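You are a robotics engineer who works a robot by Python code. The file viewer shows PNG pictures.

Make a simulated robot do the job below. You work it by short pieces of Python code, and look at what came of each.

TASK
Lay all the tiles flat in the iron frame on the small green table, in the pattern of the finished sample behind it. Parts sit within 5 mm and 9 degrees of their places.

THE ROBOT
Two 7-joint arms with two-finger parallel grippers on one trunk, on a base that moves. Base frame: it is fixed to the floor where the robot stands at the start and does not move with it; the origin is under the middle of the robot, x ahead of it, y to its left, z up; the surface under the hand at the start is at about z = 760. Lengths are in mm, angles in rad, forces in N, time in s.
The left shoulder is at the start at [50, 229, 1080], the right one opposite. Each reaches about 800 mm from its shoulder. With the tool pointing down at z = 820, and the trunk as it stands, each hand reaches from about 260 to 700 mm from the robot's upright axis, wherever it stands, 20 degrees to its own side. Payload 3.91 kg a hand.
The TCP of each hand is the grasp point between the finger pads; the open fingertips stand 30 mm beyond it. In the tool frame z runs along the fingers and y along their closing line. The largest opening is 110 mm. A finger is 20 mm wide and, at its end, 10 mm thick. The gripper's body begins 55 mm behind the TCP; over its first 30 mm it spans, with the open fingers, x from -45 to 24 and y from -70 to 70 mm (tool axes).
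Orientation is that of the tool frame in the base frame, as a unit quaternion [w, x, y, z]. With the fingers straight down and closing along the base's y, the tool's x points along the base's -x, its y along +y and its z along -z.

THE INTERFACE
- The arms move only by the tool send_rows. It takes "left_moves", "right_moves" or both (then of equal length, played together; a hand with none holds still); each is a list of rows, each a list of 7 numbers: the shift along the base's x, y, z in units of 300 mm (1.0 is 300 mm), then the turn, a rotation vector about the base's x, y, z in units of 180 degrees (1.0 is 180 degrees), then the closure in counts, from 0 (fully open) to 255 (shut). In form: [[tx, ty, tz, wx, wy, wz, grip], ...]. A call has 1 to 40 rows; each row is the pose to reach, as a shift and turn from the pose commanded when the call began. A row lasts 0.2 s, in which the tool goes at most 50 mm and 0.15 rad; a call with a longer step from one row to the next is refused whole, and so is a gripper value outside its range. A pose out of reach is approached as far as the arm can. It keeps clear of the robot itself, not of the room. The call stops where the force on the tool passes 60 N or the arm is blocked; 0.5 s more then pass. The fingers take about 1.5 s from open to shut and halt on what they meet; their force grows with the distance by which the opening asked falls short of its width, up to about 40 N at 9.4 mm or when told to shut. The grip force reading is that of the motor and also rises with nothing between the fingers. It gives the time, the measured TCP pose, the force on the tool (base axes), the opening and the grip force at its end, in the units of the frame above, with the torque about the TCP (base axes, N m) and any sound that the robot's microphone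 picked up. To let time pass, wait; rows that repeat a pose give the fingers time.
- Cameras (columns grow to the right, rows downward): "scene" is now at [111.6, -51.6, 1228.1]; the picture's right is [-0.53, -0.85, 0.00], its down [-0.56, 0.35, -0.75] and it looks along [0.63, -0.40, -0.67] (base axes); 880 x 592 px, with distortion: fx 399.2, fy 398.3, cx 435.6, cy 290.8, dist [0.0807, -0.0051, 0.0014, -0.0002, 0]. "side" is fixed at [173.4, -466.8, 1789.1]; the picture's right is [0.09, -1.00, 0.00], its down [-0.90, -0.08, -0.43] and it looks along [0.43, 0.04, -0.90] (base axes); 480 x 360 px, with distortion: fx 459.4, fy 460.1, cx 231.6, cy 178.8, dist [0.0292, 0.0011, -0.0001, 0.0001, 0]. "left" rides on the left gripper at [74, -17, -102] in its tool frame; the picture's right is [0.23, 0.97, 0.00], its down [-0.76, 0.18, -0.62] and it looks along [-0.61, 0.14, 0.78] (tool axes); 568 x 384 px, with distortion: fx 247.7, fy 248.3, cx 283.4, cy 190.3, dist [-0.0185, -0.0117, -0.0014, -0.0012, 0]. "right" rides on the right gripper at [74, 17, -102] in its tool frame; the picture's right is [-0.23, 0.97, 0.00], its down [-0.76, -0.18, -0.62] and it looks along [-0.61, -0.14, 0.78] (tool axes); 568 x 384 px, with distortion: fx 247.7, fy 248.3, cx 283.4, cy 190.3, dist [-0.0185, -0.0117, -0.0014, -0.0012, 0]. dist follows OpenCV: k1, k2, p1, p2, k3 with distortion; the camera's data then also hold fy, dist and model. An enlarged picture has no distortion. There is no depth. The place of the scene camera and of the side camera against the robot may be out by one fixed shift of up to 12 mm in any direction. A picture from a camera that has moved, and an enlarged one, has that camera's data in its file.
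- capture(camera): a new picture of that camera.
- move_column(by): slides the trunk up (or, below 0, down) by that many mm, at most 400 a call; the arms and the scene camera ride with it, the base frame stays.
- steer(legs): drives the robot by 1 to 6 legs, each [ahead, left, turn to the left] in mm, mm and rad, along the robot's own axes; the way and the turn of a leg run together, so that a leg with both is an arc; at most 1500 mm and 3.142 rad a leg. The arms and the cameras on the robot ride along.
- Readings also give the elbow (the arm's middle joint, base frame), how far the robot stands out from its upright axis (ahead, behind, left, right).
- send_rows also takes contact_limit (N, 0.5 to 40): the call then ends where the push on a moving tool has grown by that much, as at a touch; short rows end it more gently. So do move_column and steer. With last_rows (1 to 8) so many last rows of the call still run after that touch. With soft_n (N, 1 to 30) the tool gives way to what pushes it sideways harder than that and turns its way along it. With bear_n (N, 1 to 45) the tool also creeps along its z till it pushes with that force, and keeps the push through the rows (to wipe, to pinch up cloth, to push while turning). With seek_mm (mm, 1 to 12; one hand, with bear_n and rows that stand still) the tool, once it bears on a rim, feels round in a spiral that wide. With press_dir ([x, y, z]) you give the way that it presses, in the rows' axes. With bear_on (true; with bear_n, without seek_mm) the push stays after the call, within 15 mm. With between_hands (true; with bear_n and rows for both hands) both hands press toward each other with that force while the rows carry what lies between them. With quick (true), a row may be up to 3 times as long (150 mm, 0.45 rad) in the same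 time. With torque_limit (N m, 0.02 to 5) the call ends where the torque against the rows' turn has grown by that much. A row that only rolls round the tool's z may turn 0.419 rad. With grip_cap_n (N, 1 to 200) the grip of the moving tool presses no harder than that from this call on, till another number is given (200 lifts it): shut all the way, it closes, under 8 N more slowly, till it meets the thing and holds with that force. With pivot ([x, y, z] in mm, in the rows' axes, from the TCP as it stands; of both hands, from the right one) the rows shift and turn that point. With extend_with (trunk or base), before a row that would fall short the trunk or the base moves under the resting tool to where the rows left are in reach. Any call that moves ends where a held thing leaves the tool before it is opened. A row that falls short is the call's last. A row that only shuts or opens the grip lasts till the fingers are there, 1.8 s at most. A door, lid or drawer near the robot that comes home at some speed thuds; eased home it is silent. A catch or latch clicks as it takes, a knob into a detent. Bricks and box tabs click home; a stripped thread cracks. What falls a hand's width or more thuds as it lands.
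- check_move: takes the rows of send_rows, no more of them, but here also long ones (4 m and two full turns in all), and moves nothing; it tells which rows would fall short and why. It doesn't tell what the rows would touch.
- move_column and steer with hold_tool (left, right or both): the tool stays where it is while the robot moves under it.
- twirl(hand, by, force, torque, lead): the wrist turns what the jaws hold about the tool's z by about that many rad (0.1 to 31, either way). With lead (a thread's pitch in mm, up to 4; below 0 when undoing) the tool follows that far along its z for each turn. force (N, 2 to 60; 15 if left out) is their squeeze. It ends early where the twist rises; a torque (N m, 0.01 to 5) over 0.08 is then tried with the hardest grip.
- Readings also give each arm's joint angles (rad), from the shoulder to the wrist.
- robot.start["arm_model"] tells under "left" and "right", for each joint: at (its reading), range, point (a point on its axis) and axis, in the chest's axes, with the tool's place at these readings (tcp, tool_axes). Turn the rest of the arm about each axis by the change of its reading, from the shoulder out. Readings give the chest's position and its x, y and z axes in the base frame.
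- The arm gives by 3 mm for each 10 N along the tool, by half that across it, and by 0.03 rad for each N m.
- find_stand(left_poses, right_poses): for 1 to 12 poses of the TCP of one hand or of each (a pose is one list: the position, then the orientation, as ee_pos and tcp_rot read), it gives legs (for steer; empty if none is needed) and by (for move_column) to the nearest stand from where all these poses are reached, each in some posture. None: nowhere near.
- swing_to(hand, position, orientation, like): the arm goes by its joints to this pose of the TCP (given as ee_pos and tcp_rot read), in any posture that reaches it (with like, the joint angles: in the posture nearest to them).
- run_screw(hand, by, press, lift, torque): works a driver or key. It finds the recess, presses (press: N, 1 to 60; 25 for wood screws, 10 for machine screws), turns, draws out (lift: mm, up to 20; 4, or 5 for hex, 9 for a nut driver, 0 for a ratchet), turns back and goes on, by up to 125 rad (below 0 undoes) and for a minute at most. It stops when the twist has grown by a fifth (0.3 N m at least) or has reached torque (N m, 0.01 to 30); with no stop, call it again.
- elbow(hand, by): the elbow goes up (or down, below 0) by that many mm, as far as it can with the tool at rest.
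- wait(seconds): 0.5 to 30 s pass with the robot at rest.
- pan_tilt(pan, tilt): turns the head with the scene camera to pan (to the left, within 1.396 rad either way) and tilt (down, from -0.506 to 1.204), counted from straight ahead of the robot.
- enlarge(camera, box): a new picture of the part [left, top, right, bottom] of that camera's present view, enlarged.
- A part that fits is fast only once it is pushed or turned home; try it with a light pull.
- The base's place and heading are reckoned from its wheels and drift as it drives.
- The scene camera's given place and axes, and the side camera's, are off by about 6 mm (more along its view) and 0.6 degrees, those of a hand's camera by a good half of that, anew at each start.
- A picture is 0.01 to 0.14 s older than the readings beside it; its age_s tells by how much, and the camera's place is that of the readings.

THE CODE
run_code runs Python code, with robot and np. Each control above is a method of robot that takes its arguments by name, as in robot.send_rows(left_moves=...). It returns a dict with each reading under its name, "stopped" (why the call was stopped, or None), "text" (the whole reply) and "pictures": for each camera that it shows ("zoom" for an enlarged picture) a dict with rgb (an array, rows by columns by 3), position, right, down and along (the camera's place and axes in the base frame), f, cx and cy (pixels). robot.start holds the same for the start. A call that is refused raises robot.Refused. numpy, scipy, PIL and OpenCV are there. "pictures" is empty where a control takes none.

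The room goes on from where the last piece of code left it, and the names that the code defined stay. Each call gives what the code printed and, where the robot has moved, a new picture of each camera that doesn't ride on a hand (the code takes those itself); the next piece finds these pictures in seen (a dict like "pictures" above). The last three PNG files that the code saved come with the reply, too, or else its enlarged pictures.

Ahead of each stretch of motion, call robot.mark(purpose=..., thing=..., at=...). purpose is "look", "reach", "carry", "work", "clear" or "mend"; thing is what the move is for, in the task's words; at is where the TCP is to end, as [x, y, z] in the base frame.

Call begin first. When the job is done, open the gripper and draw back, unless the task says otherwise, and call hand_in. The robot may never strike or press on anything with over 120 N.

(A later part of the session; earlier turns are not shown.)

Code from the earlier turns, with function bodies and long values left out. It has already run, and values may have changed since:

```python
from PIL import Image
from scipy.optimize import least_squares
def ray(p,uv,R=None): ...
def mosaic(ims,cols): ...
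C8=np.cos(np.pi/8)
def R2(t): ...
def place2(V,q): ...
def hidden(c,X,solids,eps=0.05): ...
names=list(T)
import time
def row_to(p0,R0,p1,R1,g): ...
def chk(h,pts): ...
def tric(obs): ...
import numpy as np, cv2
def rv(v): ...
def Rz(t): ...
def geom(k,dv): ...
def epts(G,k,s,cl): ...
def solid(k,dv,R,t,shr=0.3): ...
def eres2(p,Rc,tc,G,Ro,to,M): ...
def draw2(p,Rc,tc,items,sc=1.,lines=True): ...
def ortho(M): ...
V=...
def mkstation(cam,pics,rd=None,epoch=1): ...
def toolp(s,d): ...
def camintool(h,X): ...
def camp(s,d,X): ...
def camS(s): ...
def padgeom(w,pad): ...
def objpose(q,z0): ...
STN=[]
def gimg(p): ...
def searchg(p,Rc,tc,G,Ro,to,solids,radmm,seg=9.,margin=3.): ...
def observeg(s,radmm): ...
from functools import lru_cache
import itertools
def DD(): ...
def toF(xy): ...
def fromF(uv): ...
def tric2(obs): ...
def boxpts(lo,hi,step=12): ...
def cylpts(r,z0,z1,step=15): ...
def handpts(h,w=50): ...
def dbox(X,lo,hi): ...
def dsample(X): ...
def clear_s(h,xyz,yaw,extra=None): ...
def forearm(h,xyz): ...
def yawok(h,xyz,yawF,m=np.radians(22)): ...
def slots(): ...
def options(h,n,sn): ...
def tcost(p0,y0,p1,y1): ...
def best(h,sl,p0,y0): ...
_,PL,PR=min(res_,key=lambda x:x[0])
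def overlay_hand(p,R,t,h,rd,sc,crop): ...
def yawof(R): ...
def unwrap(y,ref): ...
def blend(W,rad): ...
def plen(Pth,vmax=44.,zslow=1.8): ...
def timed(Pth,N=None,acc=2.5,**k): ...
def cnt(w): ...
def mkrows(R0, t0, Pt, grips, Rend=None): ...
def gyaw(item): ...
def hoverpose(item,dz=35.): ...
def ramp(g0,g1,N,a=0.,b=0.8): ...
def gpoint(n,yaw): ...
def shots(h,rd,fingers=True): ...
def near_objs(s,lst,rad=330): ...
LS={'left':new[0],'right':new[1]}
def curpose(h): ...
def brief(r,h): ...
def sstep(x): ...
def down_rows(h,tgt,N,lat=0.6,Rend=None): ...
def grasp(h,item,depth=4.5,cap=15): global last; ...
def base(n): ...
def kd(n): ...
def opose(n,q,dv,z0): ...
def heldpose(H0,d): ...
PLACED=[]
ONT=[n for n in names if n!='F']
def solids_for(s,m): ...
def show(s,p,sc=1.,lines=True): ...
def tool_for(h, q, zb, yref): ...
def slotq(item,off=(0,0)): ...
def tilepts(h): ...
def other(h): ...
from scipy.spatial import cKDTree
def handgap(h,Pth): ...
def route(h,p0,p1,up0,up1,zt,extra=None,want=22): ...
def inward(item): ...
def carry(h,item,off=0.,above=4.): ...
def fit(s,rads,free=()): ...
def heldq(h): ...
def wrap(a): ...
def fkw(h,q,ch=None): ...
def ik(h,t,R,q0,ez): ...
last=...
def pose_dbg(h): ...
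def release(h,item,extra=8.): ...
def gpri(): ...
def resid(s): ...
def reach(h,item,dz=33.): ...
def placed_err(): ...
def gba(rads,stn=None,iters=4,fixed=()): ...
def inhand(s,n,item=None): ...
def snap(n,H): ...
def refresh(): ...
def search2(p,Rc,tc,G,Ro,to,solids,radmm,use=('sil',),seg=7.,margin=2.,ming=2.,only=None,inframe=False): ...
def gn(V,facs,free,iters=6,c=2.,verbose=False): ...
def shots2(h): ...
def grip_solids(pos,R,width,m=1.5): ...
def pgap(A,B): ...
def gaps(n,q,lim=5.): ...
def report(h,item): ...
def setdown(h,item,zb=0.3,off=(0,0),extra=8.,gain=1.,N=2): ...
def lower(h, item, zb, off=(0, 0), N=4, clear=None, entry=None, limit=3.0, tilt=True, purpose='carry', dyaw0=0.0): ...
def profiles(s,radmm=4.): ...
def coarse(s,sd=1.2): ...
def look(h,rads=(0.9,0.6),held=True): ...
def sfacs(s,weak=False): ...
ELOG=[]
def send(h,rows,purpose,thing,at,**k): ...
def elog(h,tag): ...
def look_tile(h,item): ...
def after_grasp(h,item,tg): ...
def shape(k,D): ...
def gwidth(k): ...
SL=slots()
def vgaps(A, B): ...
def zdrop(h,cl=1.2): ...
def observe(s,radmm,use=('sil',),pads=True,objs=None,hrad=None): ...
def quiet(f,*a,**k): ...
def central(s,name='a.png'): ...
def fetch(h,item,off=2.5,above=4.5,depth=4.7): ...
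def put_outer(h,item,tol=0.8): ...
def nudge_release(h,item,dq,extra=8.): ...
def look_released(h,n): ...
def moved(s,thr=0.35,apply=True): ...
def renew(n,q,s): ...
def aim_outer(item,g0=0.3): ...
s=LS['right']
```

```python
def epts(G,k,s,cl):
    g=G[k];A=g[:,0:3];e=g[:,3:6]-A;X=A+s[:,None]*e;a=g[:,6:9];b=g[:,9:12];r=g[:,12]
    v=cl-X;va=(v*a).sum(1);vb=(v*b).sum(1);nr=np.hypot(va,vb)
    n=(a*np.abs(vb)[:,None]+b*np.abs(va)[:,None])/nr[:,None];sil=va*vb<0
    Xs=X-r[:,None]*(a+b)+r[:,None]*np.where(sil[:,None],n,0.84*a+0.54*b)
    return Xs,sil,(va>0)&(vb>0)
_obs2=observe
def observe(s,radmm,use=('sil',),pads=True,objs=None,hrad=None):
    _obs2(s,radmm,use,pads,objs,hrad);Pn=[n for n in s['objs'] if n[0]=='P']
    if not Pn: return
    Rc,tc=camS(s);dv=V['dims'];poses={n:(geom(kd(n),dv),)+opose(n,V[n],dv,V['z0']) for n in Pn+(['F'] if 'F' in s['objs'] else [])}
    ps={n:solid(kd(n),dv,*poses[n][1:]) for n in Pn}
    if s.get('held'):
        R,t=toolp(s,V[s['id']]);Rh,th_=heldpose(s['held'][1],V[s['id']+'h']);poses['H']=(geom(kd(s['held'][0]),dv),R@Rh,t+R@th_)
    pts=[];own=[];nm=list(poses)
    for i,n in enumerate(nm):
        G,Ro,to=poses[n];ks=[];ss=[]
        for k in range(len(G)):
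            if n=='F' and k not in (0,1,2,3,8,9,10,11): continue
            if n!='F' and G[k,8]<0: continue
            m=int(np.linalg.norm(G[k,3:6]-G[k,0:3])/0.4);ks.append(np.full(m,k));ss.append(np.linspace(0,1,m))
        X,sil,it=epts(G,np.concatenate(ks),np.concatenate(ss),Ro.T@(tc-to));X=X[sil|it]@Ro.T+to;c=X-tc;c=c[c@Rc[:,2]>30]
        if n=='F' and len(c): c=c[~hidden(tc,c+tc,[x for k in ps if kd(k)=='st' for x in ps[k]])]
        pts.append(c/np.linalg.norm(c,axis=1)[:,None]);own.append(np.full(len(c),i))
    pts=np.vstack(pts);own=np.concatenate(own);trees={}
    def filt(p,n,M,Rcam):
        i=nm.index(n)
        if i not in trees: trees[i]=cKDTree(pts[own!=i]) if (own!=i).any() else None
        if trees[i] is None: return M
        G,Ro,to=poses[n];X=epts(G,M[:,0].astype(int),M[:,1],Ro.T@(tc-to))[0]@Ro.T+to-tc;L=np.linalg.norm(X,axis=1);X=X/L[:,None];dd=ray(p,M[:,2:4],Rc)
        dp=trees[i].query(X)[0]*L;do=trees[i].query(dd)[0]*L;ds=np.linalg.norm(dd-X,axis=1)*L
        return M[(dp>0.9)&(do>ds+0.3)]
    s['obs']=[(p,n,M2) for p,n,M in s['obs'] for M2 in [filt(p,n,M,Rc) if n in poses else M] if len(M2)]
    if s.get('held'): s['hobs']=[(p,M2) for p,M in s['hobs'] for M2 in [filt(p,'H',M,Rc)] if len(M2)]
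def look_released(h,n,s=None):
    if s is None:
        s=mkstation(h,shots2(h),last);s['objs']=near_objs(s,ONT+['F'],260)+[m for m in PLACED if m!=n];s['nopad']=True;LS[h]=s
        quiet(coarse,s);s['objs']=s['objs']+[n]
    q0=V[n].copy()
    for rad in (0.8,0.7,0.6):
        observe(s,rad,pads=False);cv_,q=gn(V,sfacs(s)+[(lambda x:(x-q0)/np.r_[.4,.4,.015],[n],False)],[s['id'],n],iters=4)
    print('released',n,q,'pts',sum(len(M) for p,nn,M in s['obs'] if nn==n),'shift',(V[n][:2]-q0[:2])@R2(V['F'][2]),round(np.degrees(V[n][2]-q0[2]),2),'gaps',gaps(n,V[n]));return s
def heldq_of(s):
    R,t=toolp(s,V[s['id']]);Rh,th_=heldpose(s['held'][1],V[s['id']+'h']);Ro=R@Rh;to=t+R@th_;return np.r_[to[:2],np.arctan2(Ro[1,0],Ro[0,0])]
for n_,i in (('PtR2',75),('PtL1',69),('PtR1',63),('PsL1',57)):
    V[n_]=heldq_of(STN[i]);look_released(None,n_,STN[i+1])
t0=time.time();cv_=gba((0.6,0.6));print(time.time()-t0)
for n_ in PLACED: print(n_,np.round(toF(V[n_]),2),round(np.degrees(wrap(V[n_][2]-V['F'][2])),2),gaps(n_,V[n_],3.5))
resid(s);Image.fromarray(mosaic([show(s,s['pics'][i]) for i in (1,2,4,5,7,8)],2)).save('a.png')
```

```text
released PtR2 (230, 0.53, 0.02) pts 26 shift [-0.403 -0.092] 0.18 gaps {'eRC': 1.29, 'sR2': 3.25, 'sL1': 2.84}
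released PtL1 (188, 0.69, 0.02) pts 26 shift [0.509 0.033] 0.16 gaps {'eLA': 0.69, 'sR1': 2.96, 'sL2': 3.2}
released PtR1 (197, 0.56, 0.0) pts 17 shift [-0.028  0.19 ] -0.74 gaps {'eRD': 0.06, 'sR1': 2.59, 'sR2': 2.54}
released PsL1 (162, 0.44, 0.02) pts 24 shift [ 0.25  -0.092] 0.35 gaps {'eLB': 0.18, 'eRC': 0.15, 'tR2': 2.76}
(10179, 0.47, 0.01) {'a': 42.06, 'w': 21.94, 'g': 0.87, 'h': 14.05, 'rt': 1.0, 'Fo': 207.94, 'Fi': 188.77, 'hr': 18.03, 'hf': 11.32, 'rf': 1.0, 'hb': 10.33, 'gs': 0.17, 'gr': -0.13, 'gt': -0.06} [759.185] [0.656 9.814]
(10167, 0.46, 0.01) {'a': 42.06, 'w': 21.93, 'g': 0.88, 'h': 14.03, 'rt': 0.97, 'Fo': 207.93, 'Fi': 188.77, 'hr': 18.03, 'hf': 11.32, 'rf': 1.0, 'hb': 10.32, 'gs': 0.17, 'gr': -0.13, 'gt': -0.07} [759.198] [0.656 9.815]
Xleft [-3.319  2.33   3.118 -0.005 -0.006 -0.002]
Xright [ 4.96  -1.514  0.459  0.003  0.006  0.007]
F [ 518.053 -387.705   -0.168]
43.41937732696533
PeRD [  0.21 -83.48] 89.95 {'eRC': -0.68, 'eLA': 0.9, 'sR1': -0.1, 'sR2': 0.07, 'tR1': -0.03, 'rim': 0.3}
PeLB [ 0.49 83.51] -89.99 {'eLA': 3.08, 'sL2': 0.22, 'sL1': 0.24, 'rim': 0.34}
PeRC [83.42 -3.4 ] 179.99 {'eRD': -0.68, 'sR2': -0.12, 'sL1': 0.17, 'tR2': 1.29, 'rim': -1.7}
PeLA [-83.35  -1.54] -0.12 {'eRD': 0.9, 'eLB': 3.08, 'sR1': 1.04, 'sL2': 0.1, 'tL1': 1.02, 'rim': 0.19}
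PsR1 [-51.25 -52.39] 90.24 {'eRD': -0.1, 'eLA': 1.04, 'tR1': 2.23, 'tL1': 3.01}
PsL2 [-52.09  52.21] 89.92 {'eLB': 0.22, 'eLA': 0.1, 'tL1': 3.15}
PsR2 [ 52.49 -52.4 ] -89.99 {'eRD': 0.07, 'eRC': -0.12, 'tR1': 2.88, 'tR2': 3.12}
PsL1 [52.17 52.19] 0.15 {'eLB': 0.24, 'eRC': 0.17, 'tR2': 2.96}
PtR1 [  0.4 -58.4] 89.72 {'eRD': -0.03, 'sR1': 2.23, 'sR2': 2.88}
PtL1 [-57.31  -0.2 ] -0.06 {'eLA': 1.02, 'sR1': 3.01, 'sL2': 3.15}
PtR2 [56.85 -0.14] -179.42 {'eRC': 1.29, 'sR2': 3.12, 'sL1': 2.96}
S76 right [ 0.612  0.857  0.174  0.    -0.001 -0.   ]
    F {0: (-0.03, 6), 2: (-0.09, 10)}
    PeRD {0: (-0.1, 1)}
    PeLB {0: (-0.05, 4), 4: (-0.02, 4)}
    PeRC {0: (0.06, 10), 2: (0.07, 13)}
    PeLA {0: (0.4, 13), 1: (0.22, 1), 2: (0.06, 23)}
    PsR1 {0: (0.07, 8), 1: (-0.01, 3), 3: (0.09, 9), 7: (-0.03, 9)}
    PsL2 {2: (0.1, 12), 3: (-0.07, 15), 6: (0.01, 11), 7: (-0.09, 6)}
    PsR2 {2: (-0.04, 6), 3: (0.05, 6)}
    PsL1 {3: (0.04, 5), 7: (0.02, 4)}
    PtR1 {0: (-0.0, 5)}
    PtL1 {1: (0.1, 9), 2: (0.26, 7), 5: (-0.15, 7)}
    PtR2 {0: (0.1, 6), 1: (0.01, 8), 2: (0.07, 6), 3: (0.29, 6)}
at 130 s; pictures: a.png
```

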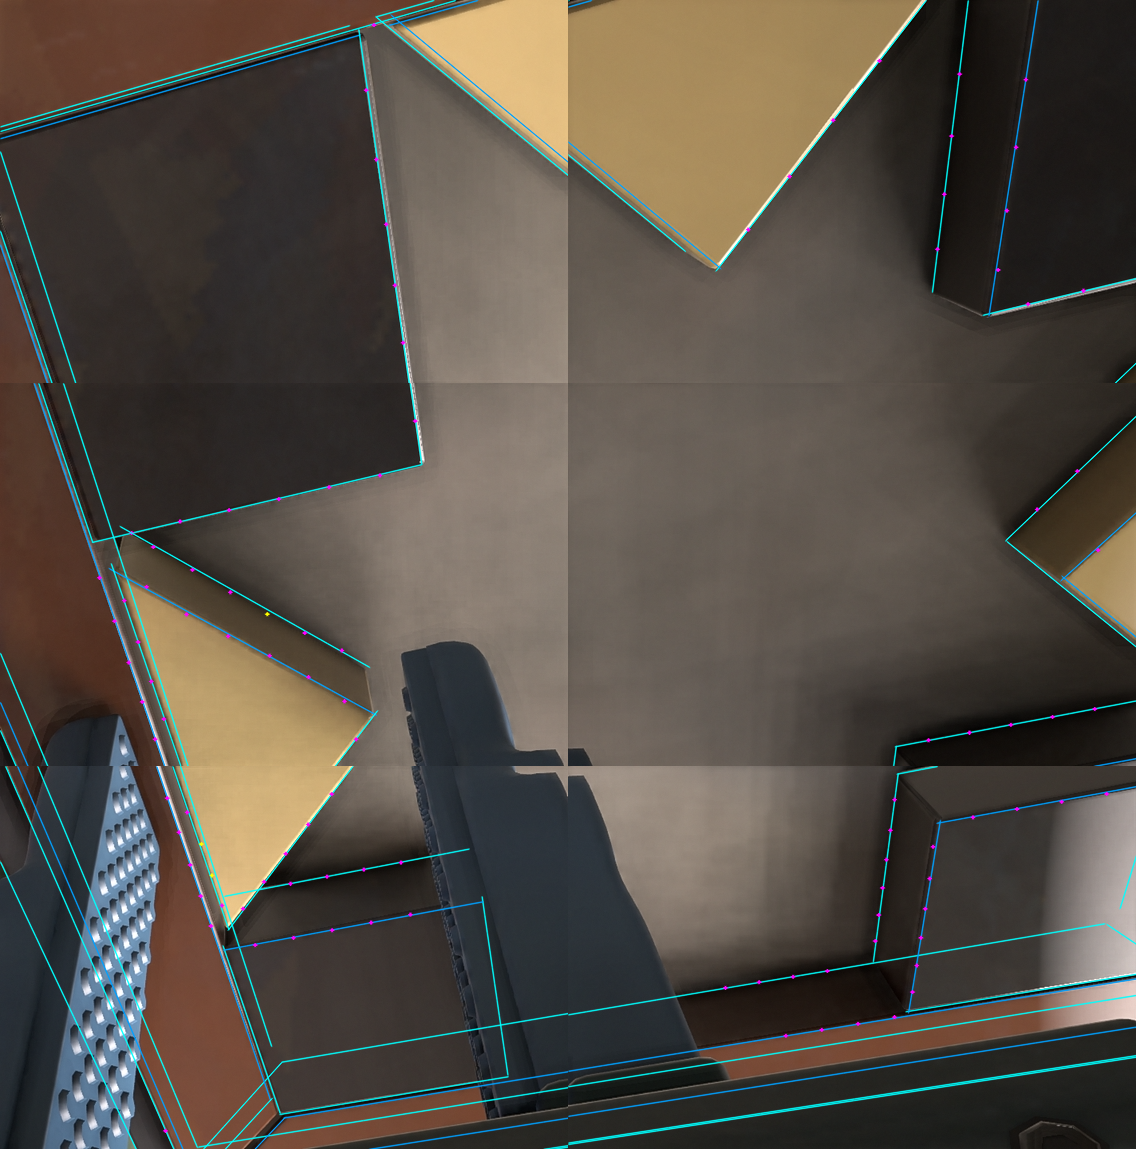

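```python
PRI={}
def setF(n,u,v): V[n][:2]=fromF([u,v])
setF('PeRC',83.42,-0.4);setF('PeLA',-83.35,-0.9)
for n_ in PLACED: PRI[n_]=V[n_].copy()
_gp=gpri
def gpri():
    out=_gp()
    for n in PLACED:
        if n not in PRI: PRI[n]=V[n].copy()
        def f(x,n=n):
            d=x-PRI[n];e=R2(PRI[n][2]).T@d[:2];return np.r_[e[0]/0.6,e[1]/(0.1 if kd(n)=='st' else 0.6),d[2]/0.02]
        out.append((f,[n],False))
    return out
def best2(h,sl,p0,y0):
    tl=[n for n in names if n!='F' and n[1]==h[0].upper() and n[0] in 'rb'];OP={(n,s):options(h,n,s) for n in tl for s in sl if s[0]==n[0]};rank={'r':3,'b':4}
    @lru_cache(None)
    def go_(rem,rs,p,y):
        if not rem: return 0,()
        r=min(rank[n[0]] for n in rem);b=(1e9,())
        for n in rem:
            if rank[n[0]]!=r: continue
            pg=toF(V[n])
            for s in rs:
                for o in OP.get((n,s),[]):
                    c=tcost(np.array(p),y,pg,o[1])+tcost(pg,o[1],SL[s][:2],o[3])+max(0,35-o[4])*0.05
                    c2,seq=go_(tuple(x for x in rem if x!=n),tuple(x for x in rs if x!=s),tuple(SL[s][:2]),round(o[3],4))
                    if c+c2<b[0]: b=(c+c2,((n,s)+o,)+seq)
        return b
    return go_(tuple(tl),tuple(sl),tuple(p0),y0)
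PL=list(PL[:6])+list(best2('left',['r_0','b_1','r_2','b_3'],SL['t_left'][:2],PL[5][5])[1])
PR=list(PR[:6])+list(best2('right',['r_4','b_5','r_6','b_7'],SL['t_far'][:2],PR[5][5])[1])
for x in PL[6:]+PR[6:]: print(x[0],x[1],x[2],round(np.degrees(x[3])),x[4],round(np.degrees(x[5])),round(x[6]))
reach('right',PR[6]);look_tile('right',PR[6])
s=fetch('left',PL[5],off=2.0,depth=4.5);print(put_outer('left',PL[5]))
```

```text
rL2 r_0 -22.5 22 0 0 93
rL1 r_2 -22.5 54 0 90 164
bL1 b_1 22.5 86 0 90 79
bL2 b_3 157.5 96 180 135 29
rR1 r_6 -22.5 77 180 90 114
rR2 r_4 202.5 0 0 45 203
bR2 b_5 -22.5 34 180 45 97
bR1 b_7 22.5 60 0 0 30
route (120, 0.6, 0.2) sample gap 24 hand gap 197
t 132.9 stopped None pos [698.4, -699.4, 835.6] F [0.5, 0.0, 0.1] T [0.0, -0.01, -0.01] w 40.9 ff 0.0 chest z 1081.6
coarse [-0.7 -0.1  0.6] 17.6 next [-0.7  0.9  0. ] 16.0 54
fit S77 (48, 0.23, 0.0) [-0.648  0.009  0.424 -0.     0.001  0.   ] sd [0.125 0.191 0.212] held None
tile rR1 (49, 0.17, 0.0) pts 17 shift [-0.085 -0.14  -0.   ]
target [499.507 -62.998 798.73    0.573]
t 135.7 stopped None pos [499.9, -62.0, 799.3] F [-0.1, 0.5, 1.0] T [0.04, 0.0, 0.02] w 27.7 ff 12.3 chest z 1081.6
fit S79 (11, 0.27, 0.0) [-0.529  0.197 -0.049 -0.    -0.    -0.   ] sd [0.491 0.248 0.406] held None
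in hand (32, 0.59, 0.03) t [ 0.359 -0.288 40.347] depth 3.68 moved [-0.178  0.247 -0.002] tilt [-0.005  0.003]
grasp error [0.198 0.515 0.815 0.   ]
route None sample gap 128 hand gap 236
t 138.5 stopped None pos [527.8, -332.3, 830.2] F [0.2, 0.0, -0.5] T [-0.05, 0.02, 0.0] w 27.7 ff 12.2 chest z 1080.5
coarse [ 0.3 -0.3  0.3] 49.2 next [ 0.9 -1.1 -0.6] 37.9 225
fit S80 (212, 0.66, 0.01) [ 0.282 -0.426  0.432  0.002 -0.002  0.   ] sd [0.057 0.061 0.052] held [-0.096 -0.055 -0.002 -0.    -0.     0.001]
held [-0.098 -0.054 -0.002 -0.    -0.     0.001]
held vs slot (u,v,deg) [-0.577 -2.821 -0.039] over floor 18.88 lean [ 0.003 -0.001] gaps {'eLB': 3.19, 'sL2': 2.2, 'sL1': 3.43}
aim [ 0.064  0.106 -0.   ]
step [  1.014   2.788 -13.962   0.001]
t 139.8 stopped None pos [529.1, -330.3, 814.9] F [0.5, -0.9, 0.5] T [0.0, 0.01, -0.02] w 27.7 ff 11.7 chest z 1080.5
coarse [-0.1 -0.1 -0.3] 38.7 next [-1.3  0.1 -0.3] 30.2 179
fit S81 (193, 0.43, 0.01) [-0.051 -0.153 -0.084  0.002 -0.001 -0.   ] sd [0.059 0.061 0.052] held [-0.095 -0.058 -0.002 -0.    -0.     0.001]
held vs slot (u,v,deg) [0.785 0.28  0.026] over floor 4.37 lean [-0.006 -0.   ] gaps {'eLB': 0.01, 'sL2': 3.6, 'sL1': 2.01}
t 140.4 stopped None pos [529.1, -330.3, 814.7] F [-0.3, 0.1, -0.5] T [-0.03, -0.01, 0.03] w 36.8 ff 0.1 chest z 1080.5
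released PtL2 (209, 0.48, 0.0) pts 26 shift [-0.251 -0.785] 0.26 gaps {'eLB': 0.66, 'sL2': 3.29, 'sL1': 2.33}
True
at 140 s; pictures: scene, side, a.png
```

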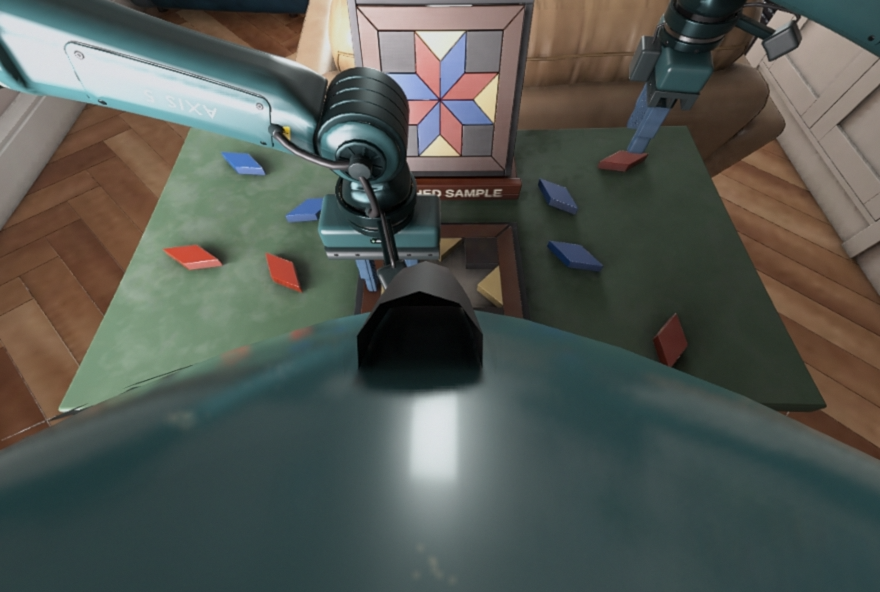

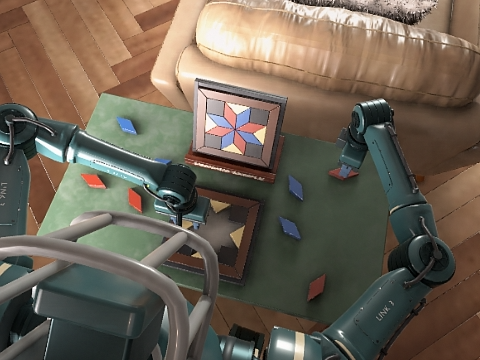

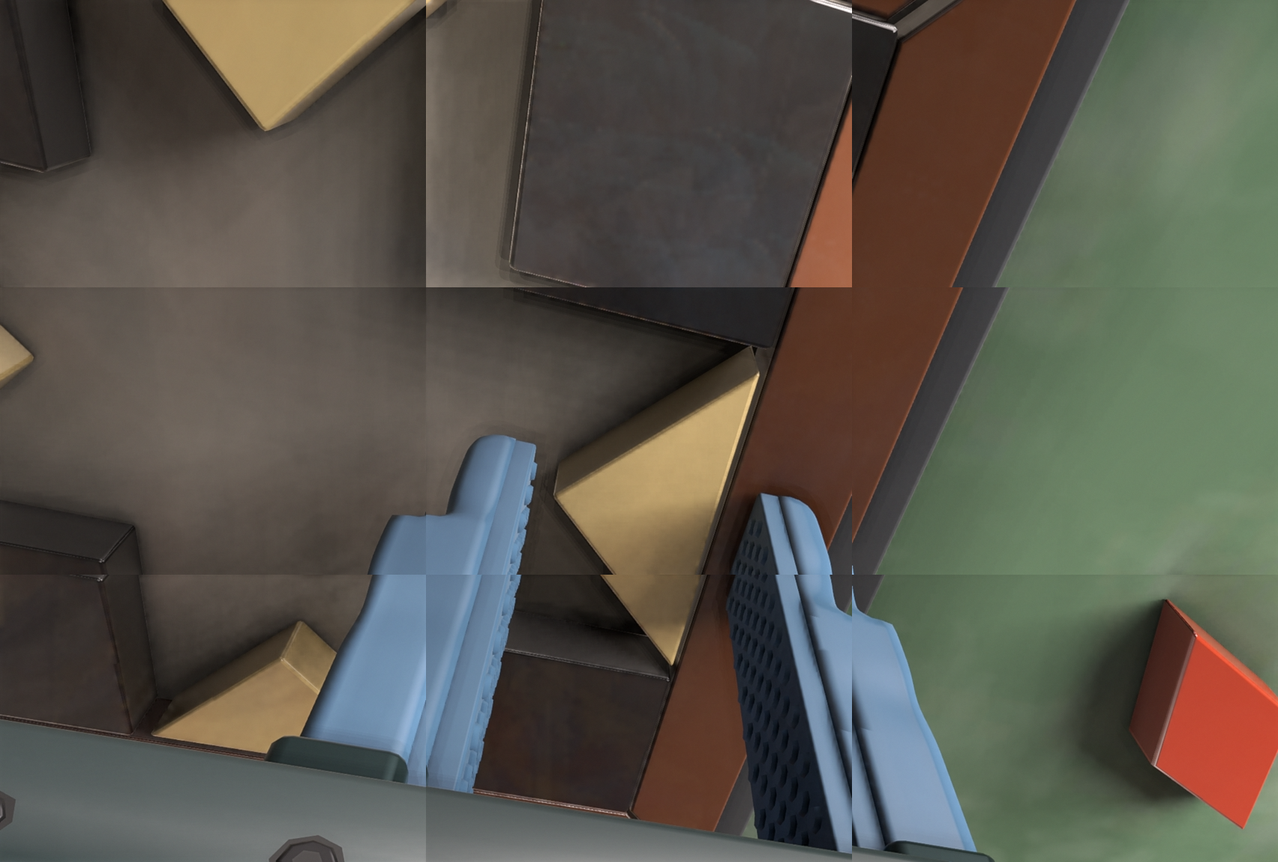

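```python
STAR=[('r_%d' if k%2==0 else 'b_%d')%k for k in range(8)]
def aim_star(bias=0.35,verbose=True):
    d=DD();U=shape('rh',d);S0=slots();done={it[1]:'P'+it[0] for it in PL+PR if 'P'+it[0] in PLACED};todo=[s for s in STAR if s not in done]
    Fp=lambda n:toF(place2(shape(kd(n),d),V[n]))
    fixed={s:Fp(n) for s,n in done.items() if s[0]!='e'};pairs=[]
    for s in todo:
        A=place2(U,S0[s]);k=STAR.index(s)
        outer=sorted([t for t in fixed if t[0] in 'st'],key=lambda t:np.linalg.norm(fixed[t].mean(0)-A.mean(0)))[:2]
        pairs+=[(s,t) for t in outer]+[(s,t) for t in (STAR[k-1],STAR[(k+1)%8]) if t in fixed or (t,s) not in pairs]
    def eg(A,B,i,j):
        e=B[(j+1)%len(B)]-B[j];n=np.array([e[1],-e[0]])/np.linalg.norm(e);return (A[[i,(i+1)%4]]-B[j])@n
    idx=[]
    for s,t in pairs:
        A=place2(U,S0[s]);B=fixed[t] if t in fixed else place2(U,S0[t]);ma=(A+np.roll(A,-1,0))/2;mb=(B+np.roll(B,-1,0))/2
        idx.append(np.unravel_index(np.argmin(np.linalg.norm(ma[:,None]-mb[None],axis=2)),(4,len(B))))
    def allg(x):
        Pp=dict(fixed);Pp.update({s:place2(U,q) for s,q in zip(todo,x.reshape(-1,3))});return np.array([eg(Pp[s],Pp[t],*ij) for (s,t),ij in zip(pairs,idx)])
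    bb=np.array([bias if (s[0]=='b' or (t[0]=='b' and t in todo)) else 0 for s,t in pairs])[:,None];x0=np.concatenate([S0[s] for s in todo])
    r=least_squares(lambda x:np.r_[np.exp(-(allg(x)-bb-1.2)/0.6).ravel(),(x-x0)*np.tile([.1,.1,5],len(todo))],x0)
    for s,q in zip(todo,r.x.reshape(-1,3)):
        SL[s]=q;k=STAR.index(s);ga=np.pi/8+k*np.pi/4;nom=d['a']*C8*np.array([np.cos(ga),np.sin(ga)])
        if verbose: print(s,'from nominal',q[:2]-nom,round(np.degrees(q[2]-ga),2),{(t if a==s else a):np.round(g,1).tolist() for (a,t),g in zip(pairs,allg(r.x)) if s in (a,t)})
reach('left',PL[6]);look_tile('left',PL[6])
quiet(gba,(0.6,));aim_star()
s=fetch('right',PR[6],off=1.5,depth=4.6);resid(s)
Image.fromarray(mosaic([show(s,p) for p in s['pics'][:9]],3)).save('a.png')
```

```text
route None sample gap 111 hand gap 238
t 142.3 stopped None pos [582.4, -193.6, 836.4] F [-0.9, -0.3, -0.2] T [0.01, 0.01, -0.02] w 40.8 ff 0.0 chest z 1081.1
coarse [ 0.1 -0.5  0.3] 20.2 next [-0.9 -0.7  0.9] 18.7 94
fit S83 (87, 0.56, 0.03) [-0.101 -0.594  0.1    0.     0.     0.   ] sd [0.106 0.092 0.118] held None
tile rL2 (88, 0.61, 0.01) pts 26 shift [-0.071 -0.009 -0.   ]
r_0 from nominal [0.895 0.593] 0.75 {'t_far': [0.6, 0.8], 's_FL': [1.3, 1.7], 'b_7': [1.6, 2.2], 'b_1': [0.8, 1.5]}
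b_1 from nominal [0.562 0.501] -0.12 {'r_0': [0.8, 1.5], 't_left': [1.2, 0.9], 's_FL': [1.8, 1.6], 'r_2': [2.0, 1.6]}
r_2 from nominal [-0.613  1.562] 0.35 {'b_1': [2.0, 1.6], 't_left': [1.0, 1.1], 's_NL': [1.3, 1.6], 'b_3': [1.2, 1.7]}
b_3 from nominal [-0.24   0.405] -0.27 {'r_2': [1.2, 1.7], 't_near': [1.5, 1.3], 's_NL': [1.9, 1.8], 'r_4': [2.2, 1.7]}
r_4 from nominal [-0.72  -0.926] 0.36 {'b_3': [2.2, 1.7], 't_near': [0.9, 1.2], 's_NR': [1.5, 1.6], 'b_5': [1.3, 1.6]}
b_5 from nominal [ 0.301 -0.719] -0.07 {'r_4': [1.3, 1.6], 't_right': [1.3, 1.5], 's_NR': [1.7, 1.5], 'r_6': [1.7, 1.5]}
r_6 from nominal [ 1.26  -2.452] 0.27 {'b_5': [1.7, 1.5], 't_right': [0.6, 1.0], 's_FR': [1.2, 1.4], 'b_7': [1.0, 1.3]}
b_7 from nominal [-0.065 -0.779] -0.17 {'r_0': [1.6, 2.2], 'r_6': [1.0, 1.3], 't_far': [1.3, 0.9], 's_FR': [1.8, 1.7]}
target [ 696.703 -699.045  798.735    1.183]
t 145.5 stopped None pos [696.2, -698.5, 799.8] F [-0.7, -0.1, 0.3] T [0.02, 0.03, -0.01] w 28.0 ff 12.0 chest z 1081.1
fit S85 (8, 0.48, 0.0) [ 0.574  0.237 -0.155 -0.    -0.    -0.   ] sd [0.427 0.526 0.431] held None
in hand (31, 0.29, 0.0) t [-0.169 -0.216 40.   ] depth 4.03 moved [-0.338  0.174 -0.003] tilt [-0.005 -0.003]
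grasp error [-0.458 -0.076  0.572 -0.002]
route None sample gap 32 hand gap 110
t 148.4 stopped None pos [528.0, -425.8, 830.2] F [0.5, 0.5, -0.3] T [-0.01, 0.0, 0.01] w 28.0 ff 12.1 chest z 1082.3
coarse [ 0.7 -0.3 -0.6] 58.5 next [ 0.1 -1.1  0. ] 46.5 299
fit S86 (329, 0.77, 0.0) [ 0.492 -0.283 -0.505 -0.001 -0.001  0.   ] sd [0.08  0.052 0.049] held [ 0.01  -0.039  0.    -0.     0.    -0.001]
held [ 0.03  -0.039  0.    -0.     0.    -0.001]
held vs slot (u,v,deg) [ 0.371  2.303 -0.141] over floor 18.88 lean [-0.     0.001] gaps {'eRD': 2.01, 'sR2': 0.9, 'tR1': 2.5}
S86 right [ 0.518 -0.3   -0.49  -0.    -0.001  0.   ]
    F {0: (-0.07, 13), 2: (-0.08, 20), 11: (0.14, 14)}
    PeRD {0: (-0.07, 2), 1: (0.08, 7), 2: (0.15, 34), 3: (0.13, 6)}
    PeRC {0: (0.07, 4), 1: (-0.01, 5), 2: (0.0, 19)}
    PeLA {0: (-0.29, 28), 2: (-0.01, 48), 3: (-0.04, 7)}
    PsR1 {0: (-0.25, 6), 1: (-0.01, 12), 3: (-0.52, 5), 7: (0.01, 5)}
    PsL2 {2: (-0.08, 6), 6: (-0.12, 5)}
    PsR2 {2: (0.17, 3)}
    PsL1 {2: (0.1, 3), 3: (-0.27, 2), 6: (-0.03, 5), 7: (0.02, 2)}
    PtR1 {0: (0.04, 5), 2: (-0.0, 6)}
    PtL1 {0: (0.12, 6), 1: (0.1, 10), 2: (0.18, 5), 5: (-0.17, 5)}
    PtR2 {0: (-0.21, 1), 1: (-0.12, 2)}
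    PtL2 {3: (-0.21, 3)}
at 148 s; pictures: scene, side, a.png
```

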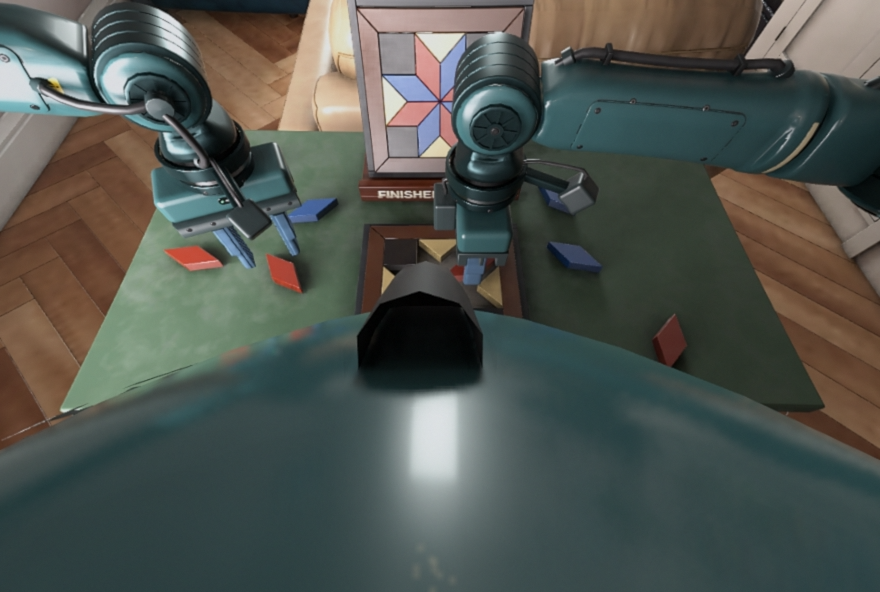

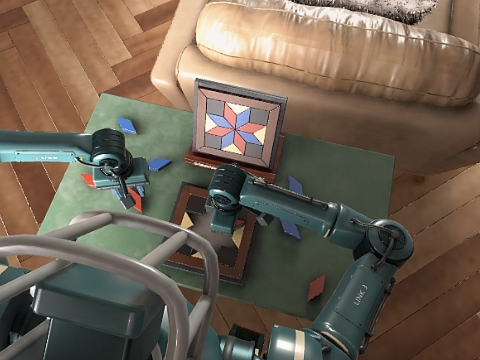

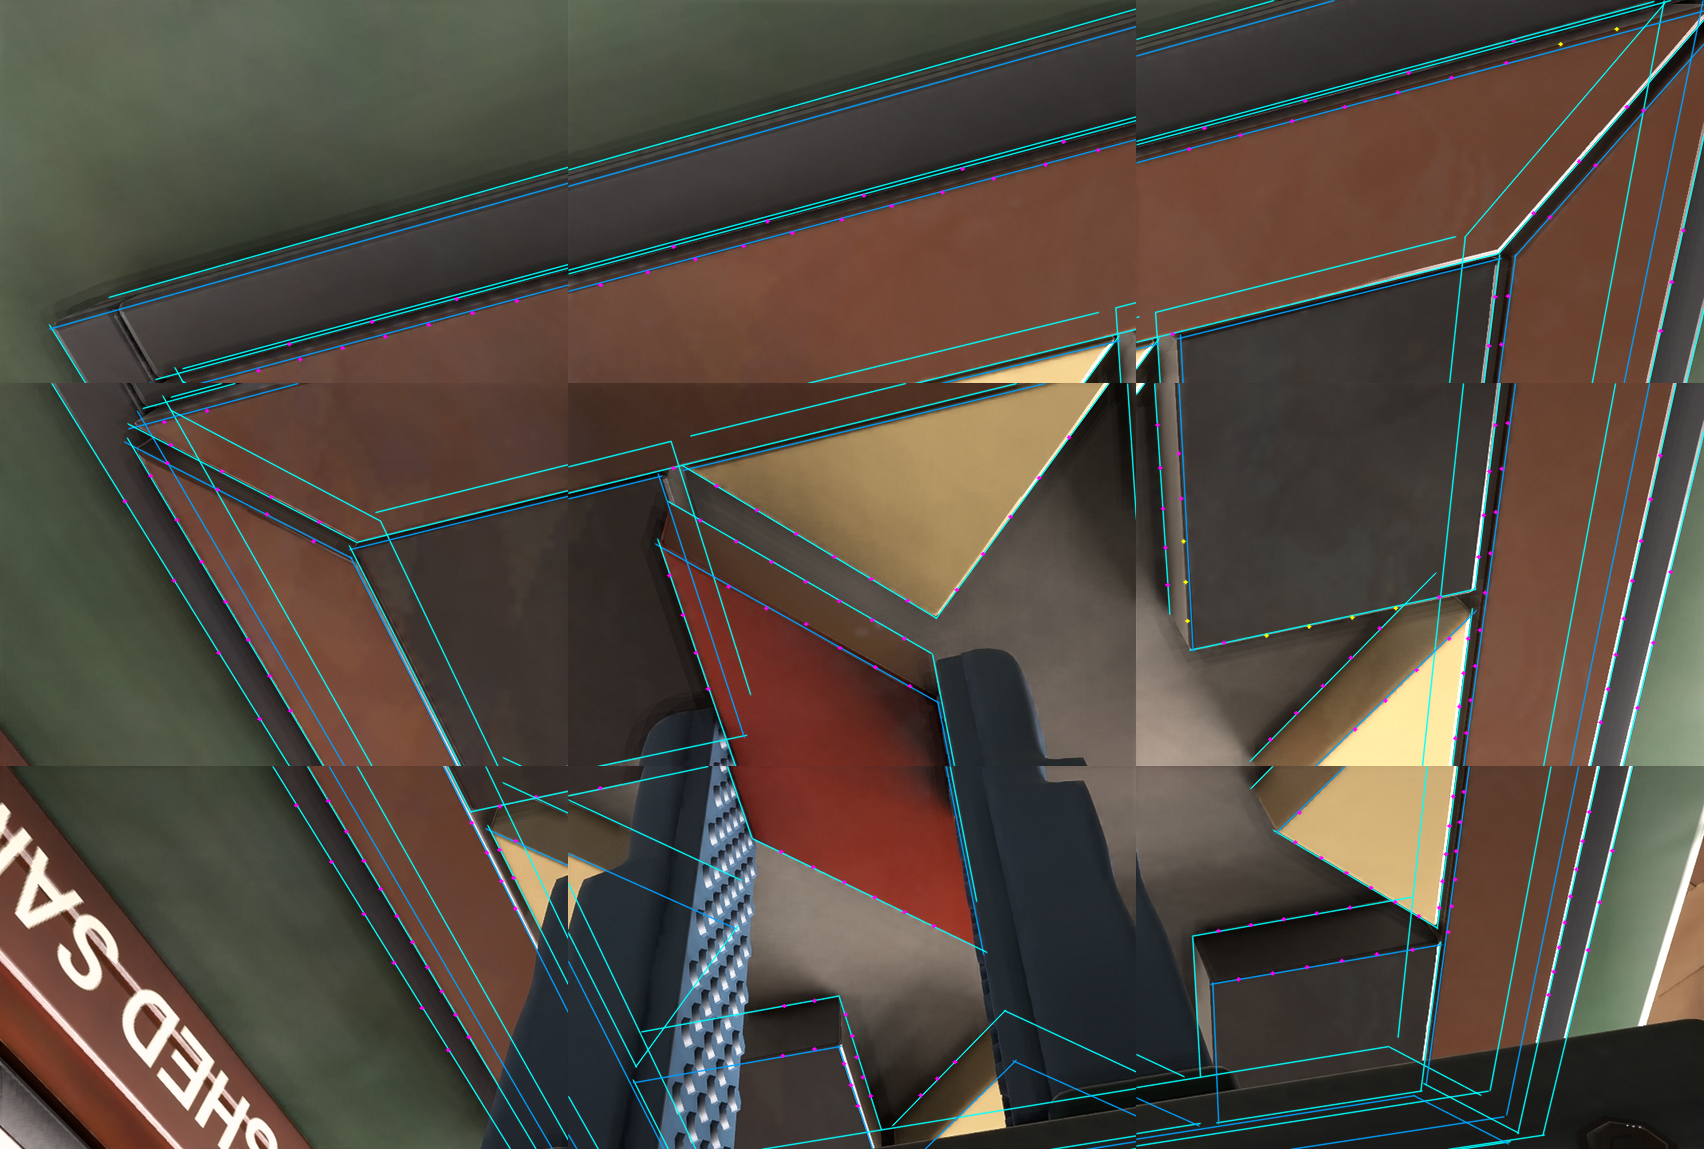

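```python
def aim_star(verbose=True):
    d=DD();U=shape('rh',d);S0=slots();done={it[1]:'P'+it[0] for it in PL+PR if 'P'+it[0] in PLACED};todo=[s for s in STAR if s not in done]
    fixed={s:toF(place2(shape(kd(n),d),V[n])) for s,n in done.items() if s[0]!='e'};pairs=[];NOM={}
    for s in todo:
        A=place2(U,S0[s]);k=STAR.index(s);ga=np.pi/8+k*np.pi/4;NOM[s]=np.r_[d['a']*C8*np.array([np.cos(ga),np.sin(ga)]),ga]
        outer=sorted([t for t in fixed if t[0] in 'st'],key=lambda t:np.linalg.norm(fixed[t].mean(0)-A.mean(0)))[:2]
        pairs+=[(s,t) for t in outer]+[(s,t) for t in (STAR[k-1],STAR[(k+1)%8]) if t in fixed or (t,s) not in pairs]
    def eg(A,B,i,j):
        e=B[(j+1)%len(B)]-B[j];n=np.array([e[1],-e[0]])/np.linalg.norm(e);return (A[[i,(i+1)%4]]-B[j])@n
    idx=[]
    for s,t in pairs:
        A=place2(U,S0[s]);B=fixed[t] if t in fixed else place2(U,S0[t]);ma=(A+np.roll(A,-1,0))/2;mb=(B+np.roll(B,-1,0))/2
        idx.append(np.unravel_index(np.argmin(np.linalg.norm(ma[:,None]-mb[None],axis=2)),(4,len(B))))
    def allg(x):
        Pp=dict(fixed);Pp.update({s:place2(U,q) for s,q in zip(todo,x.reshape(-1,3))});return np.array([eg(Pp[s],Pp[t],*ij) for (s,t),ij in zip(pairs,idx)])
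    bb=np.array([0.35 if (s[0]=='b' or t[0]=='b') else (-0.7 if t[0]=='t' else -0.3) for s,t in pairs])[:,None];x0=np.concatenate([NOM[s] for s in todo])
    def f(x):
        dx=(x-x0).reshape(-1,3);return np.r_[np.exp(-(allg(x)-bb-1.2)/0.6).ravel(),(dx*[.1,.1,15]).ravel(),3*np.maximum(0,np.linalg.norm(dx[:,:2],axis=1)-2.5)]
    r=least_squares(f,np.concatenate([S0[s] for s in todo]))
    for s,q in zip(todo,r.x.reshape(-1,3)):
        SL[s]=q
        if verbose is True or verbose==s: print(s,'from nominal',q[:2]-NOM[s][:2],round(np.degrees(q[2]-NOM[s][2]),2),{(t if a==s else a):np.round(g,1).tolist() for (a,t),g in zip(pairs,allg(r.x)) if s in (a,t)})
def entry_for(item,want=1.7):
    b=None
    for o in itertools.product(np.arange(-3,3.01,0.2),repeat=2):
        g=gaps(item[0],slotq(item,o),8);sc=min(want,min(g.values()))-0.06*np.linalg.norm(o)
        if b is None or sc>b[0]: b=(sc,np.array(o),g)
    print('entry',b[1],b[2]);return b[1]
aim_star();en=entry_for(PR[6])
lower('right',PR[6],zdrop('right'),N=4,entry=en)
s=look('right');elog('right','in');e,z=report('right',PR[6]);resid(s)
Image.fromarray(mosaic([show(s,s['pics'][4]),s['pics'][4]['rgb'],show(s,s['pics'][7]),s['pics'][7]['rgb']],2)).save('a.png')
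```

```text
r_0 from nominal [1.823 0.795] 0.67 {'t_far': [0.1, 0.3], 's_FL': [1.1, 1.5], 'b_7': [1.7, 2.3], 'b_1': [1.1, 1.6]}
b_1 from nominal [0.472 0.047] -0.09 {'r_0': [1.1, 1.6], 't_left': [1.4, 1.2], 's_FL': [2.0, 1.8], 'r_2': [2.0, 1.8]}
r_2 from nominal [-0.777  2.389] 0.24 {'b_1': [2.0, 1.8], 't_left': [0.6, 0.6], 's_NL': [1.2, 1.5], 'b_3': [1.5, 1.8]}
b_3 from nominal [0.154 0.334] -0.19 {'r_2': [1.5, 1.8], 't_near': [1.7, 1.6], 's_NL': [2.0, 1.9], 'r_4': [2.2, 1.8]}
r_4 from nominal [-1.592 -1.099] 0.41 {'b_3': [2.2, 1.8], 't_near': [0.4, 0.7], 's_NR': [1.2, 1.4], 'b_5': [1.5, 1.7]}
b_5 from nominal [ 0.141 -0.495] 0.24 {'r_4': [1.5, 1.7], 't_right': [1.5, 1.8], 's_NR': [1.5, 1.5], 'r_6': [1.5, 1.5]}
r_6 from nominal [ 0.923 -2.629] 0.24 {'b_5': [1.5, 1.5], 't_right': [0.2, 0.6], 's_FR': [1.6, 1.7], 'b_7': [1.1, 1.4]}
b_7 from nominal [-0.398 -0.672] -0.17 {'r_0': [1.7, 2.3], 'r_6': [1.1, 1.4], 't_far': [1.5, 1.1], 's_FR': [1.9, 1.8]}
entry [-0.2  2.4] {'eRD': 1.97, 'sR2': 1.76, 'tR1': 1.79}
step [ -1.103  -2.335 -13.657   0.002]
t 149.6 stopped None pos [526.0, -427.9, 815.3] F [-0.5, 1.5, -0.2] T [0.03, -0.01, 0.03] w 28.0 ff 11.7 chest z 1082.3
coarse [ 1.3 -0.7  0.3] 48.0 next [ 1.3  0.3 -0.3] 41.4 251
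fit S87 (304, 0.83, 0.0) [ 1.299 -0.654  0.337 -0.001 -0.001 -0.002] sd [0.075 0.046 0.046] held [ 0.116 -0.055 -0.001 -0.     0.    -0.001]
held vs slot (u,v,deg) [-0.15   0.443  0.044] over floor 4.91 lean [-0.001 -0.002] gaps {'eRD': 0.03, 'sR2': 1.68, 'tR1': 0.44}
S87 right [ 1.299 -0.654  0.337 -0.001 -0.001 -0.002]
    F {0: (-0.06, 11), 2: (-0.09, 15), 11: (0.08, 14)}
    PeRD {0: (0.03, 1), 1: (0.1, 6), 2: (0.11, 35), 3: (0.14, 5)}
    PeRC {0: (0.04, 3), 1: (-0.1, 5), 2: (0.02, 22)}
    PeLA {0: (-0.29, 37), 2: (-0.02, 35), 3: (-0.07, 6)}
    PsR1 {0: (-0.22, 6), 1: (-0.04, 12), 3: (-0.18, 6), 7: (0.02, 5)}
    PsL2 {2: (-0.15, 5), 6: (-0.16, 5)}
    PsR2 {2: (-0.06, 2)}
    PsL1 {3: (-0.31, 2), 6: (-0.15, 3), 7: (-0.03, 2)}
    PtR1 {0: (0.09, 4)}
    PtL1 {0: (0.18, 6), 1: (0.1, 21), 2: (0.16, 6), 5: (-0.21, 4)}
    PtR2 {0: (-0.27, 1), 1: (-0.12, 2)}
at 150 s; pictures: scene, side, a.png
```

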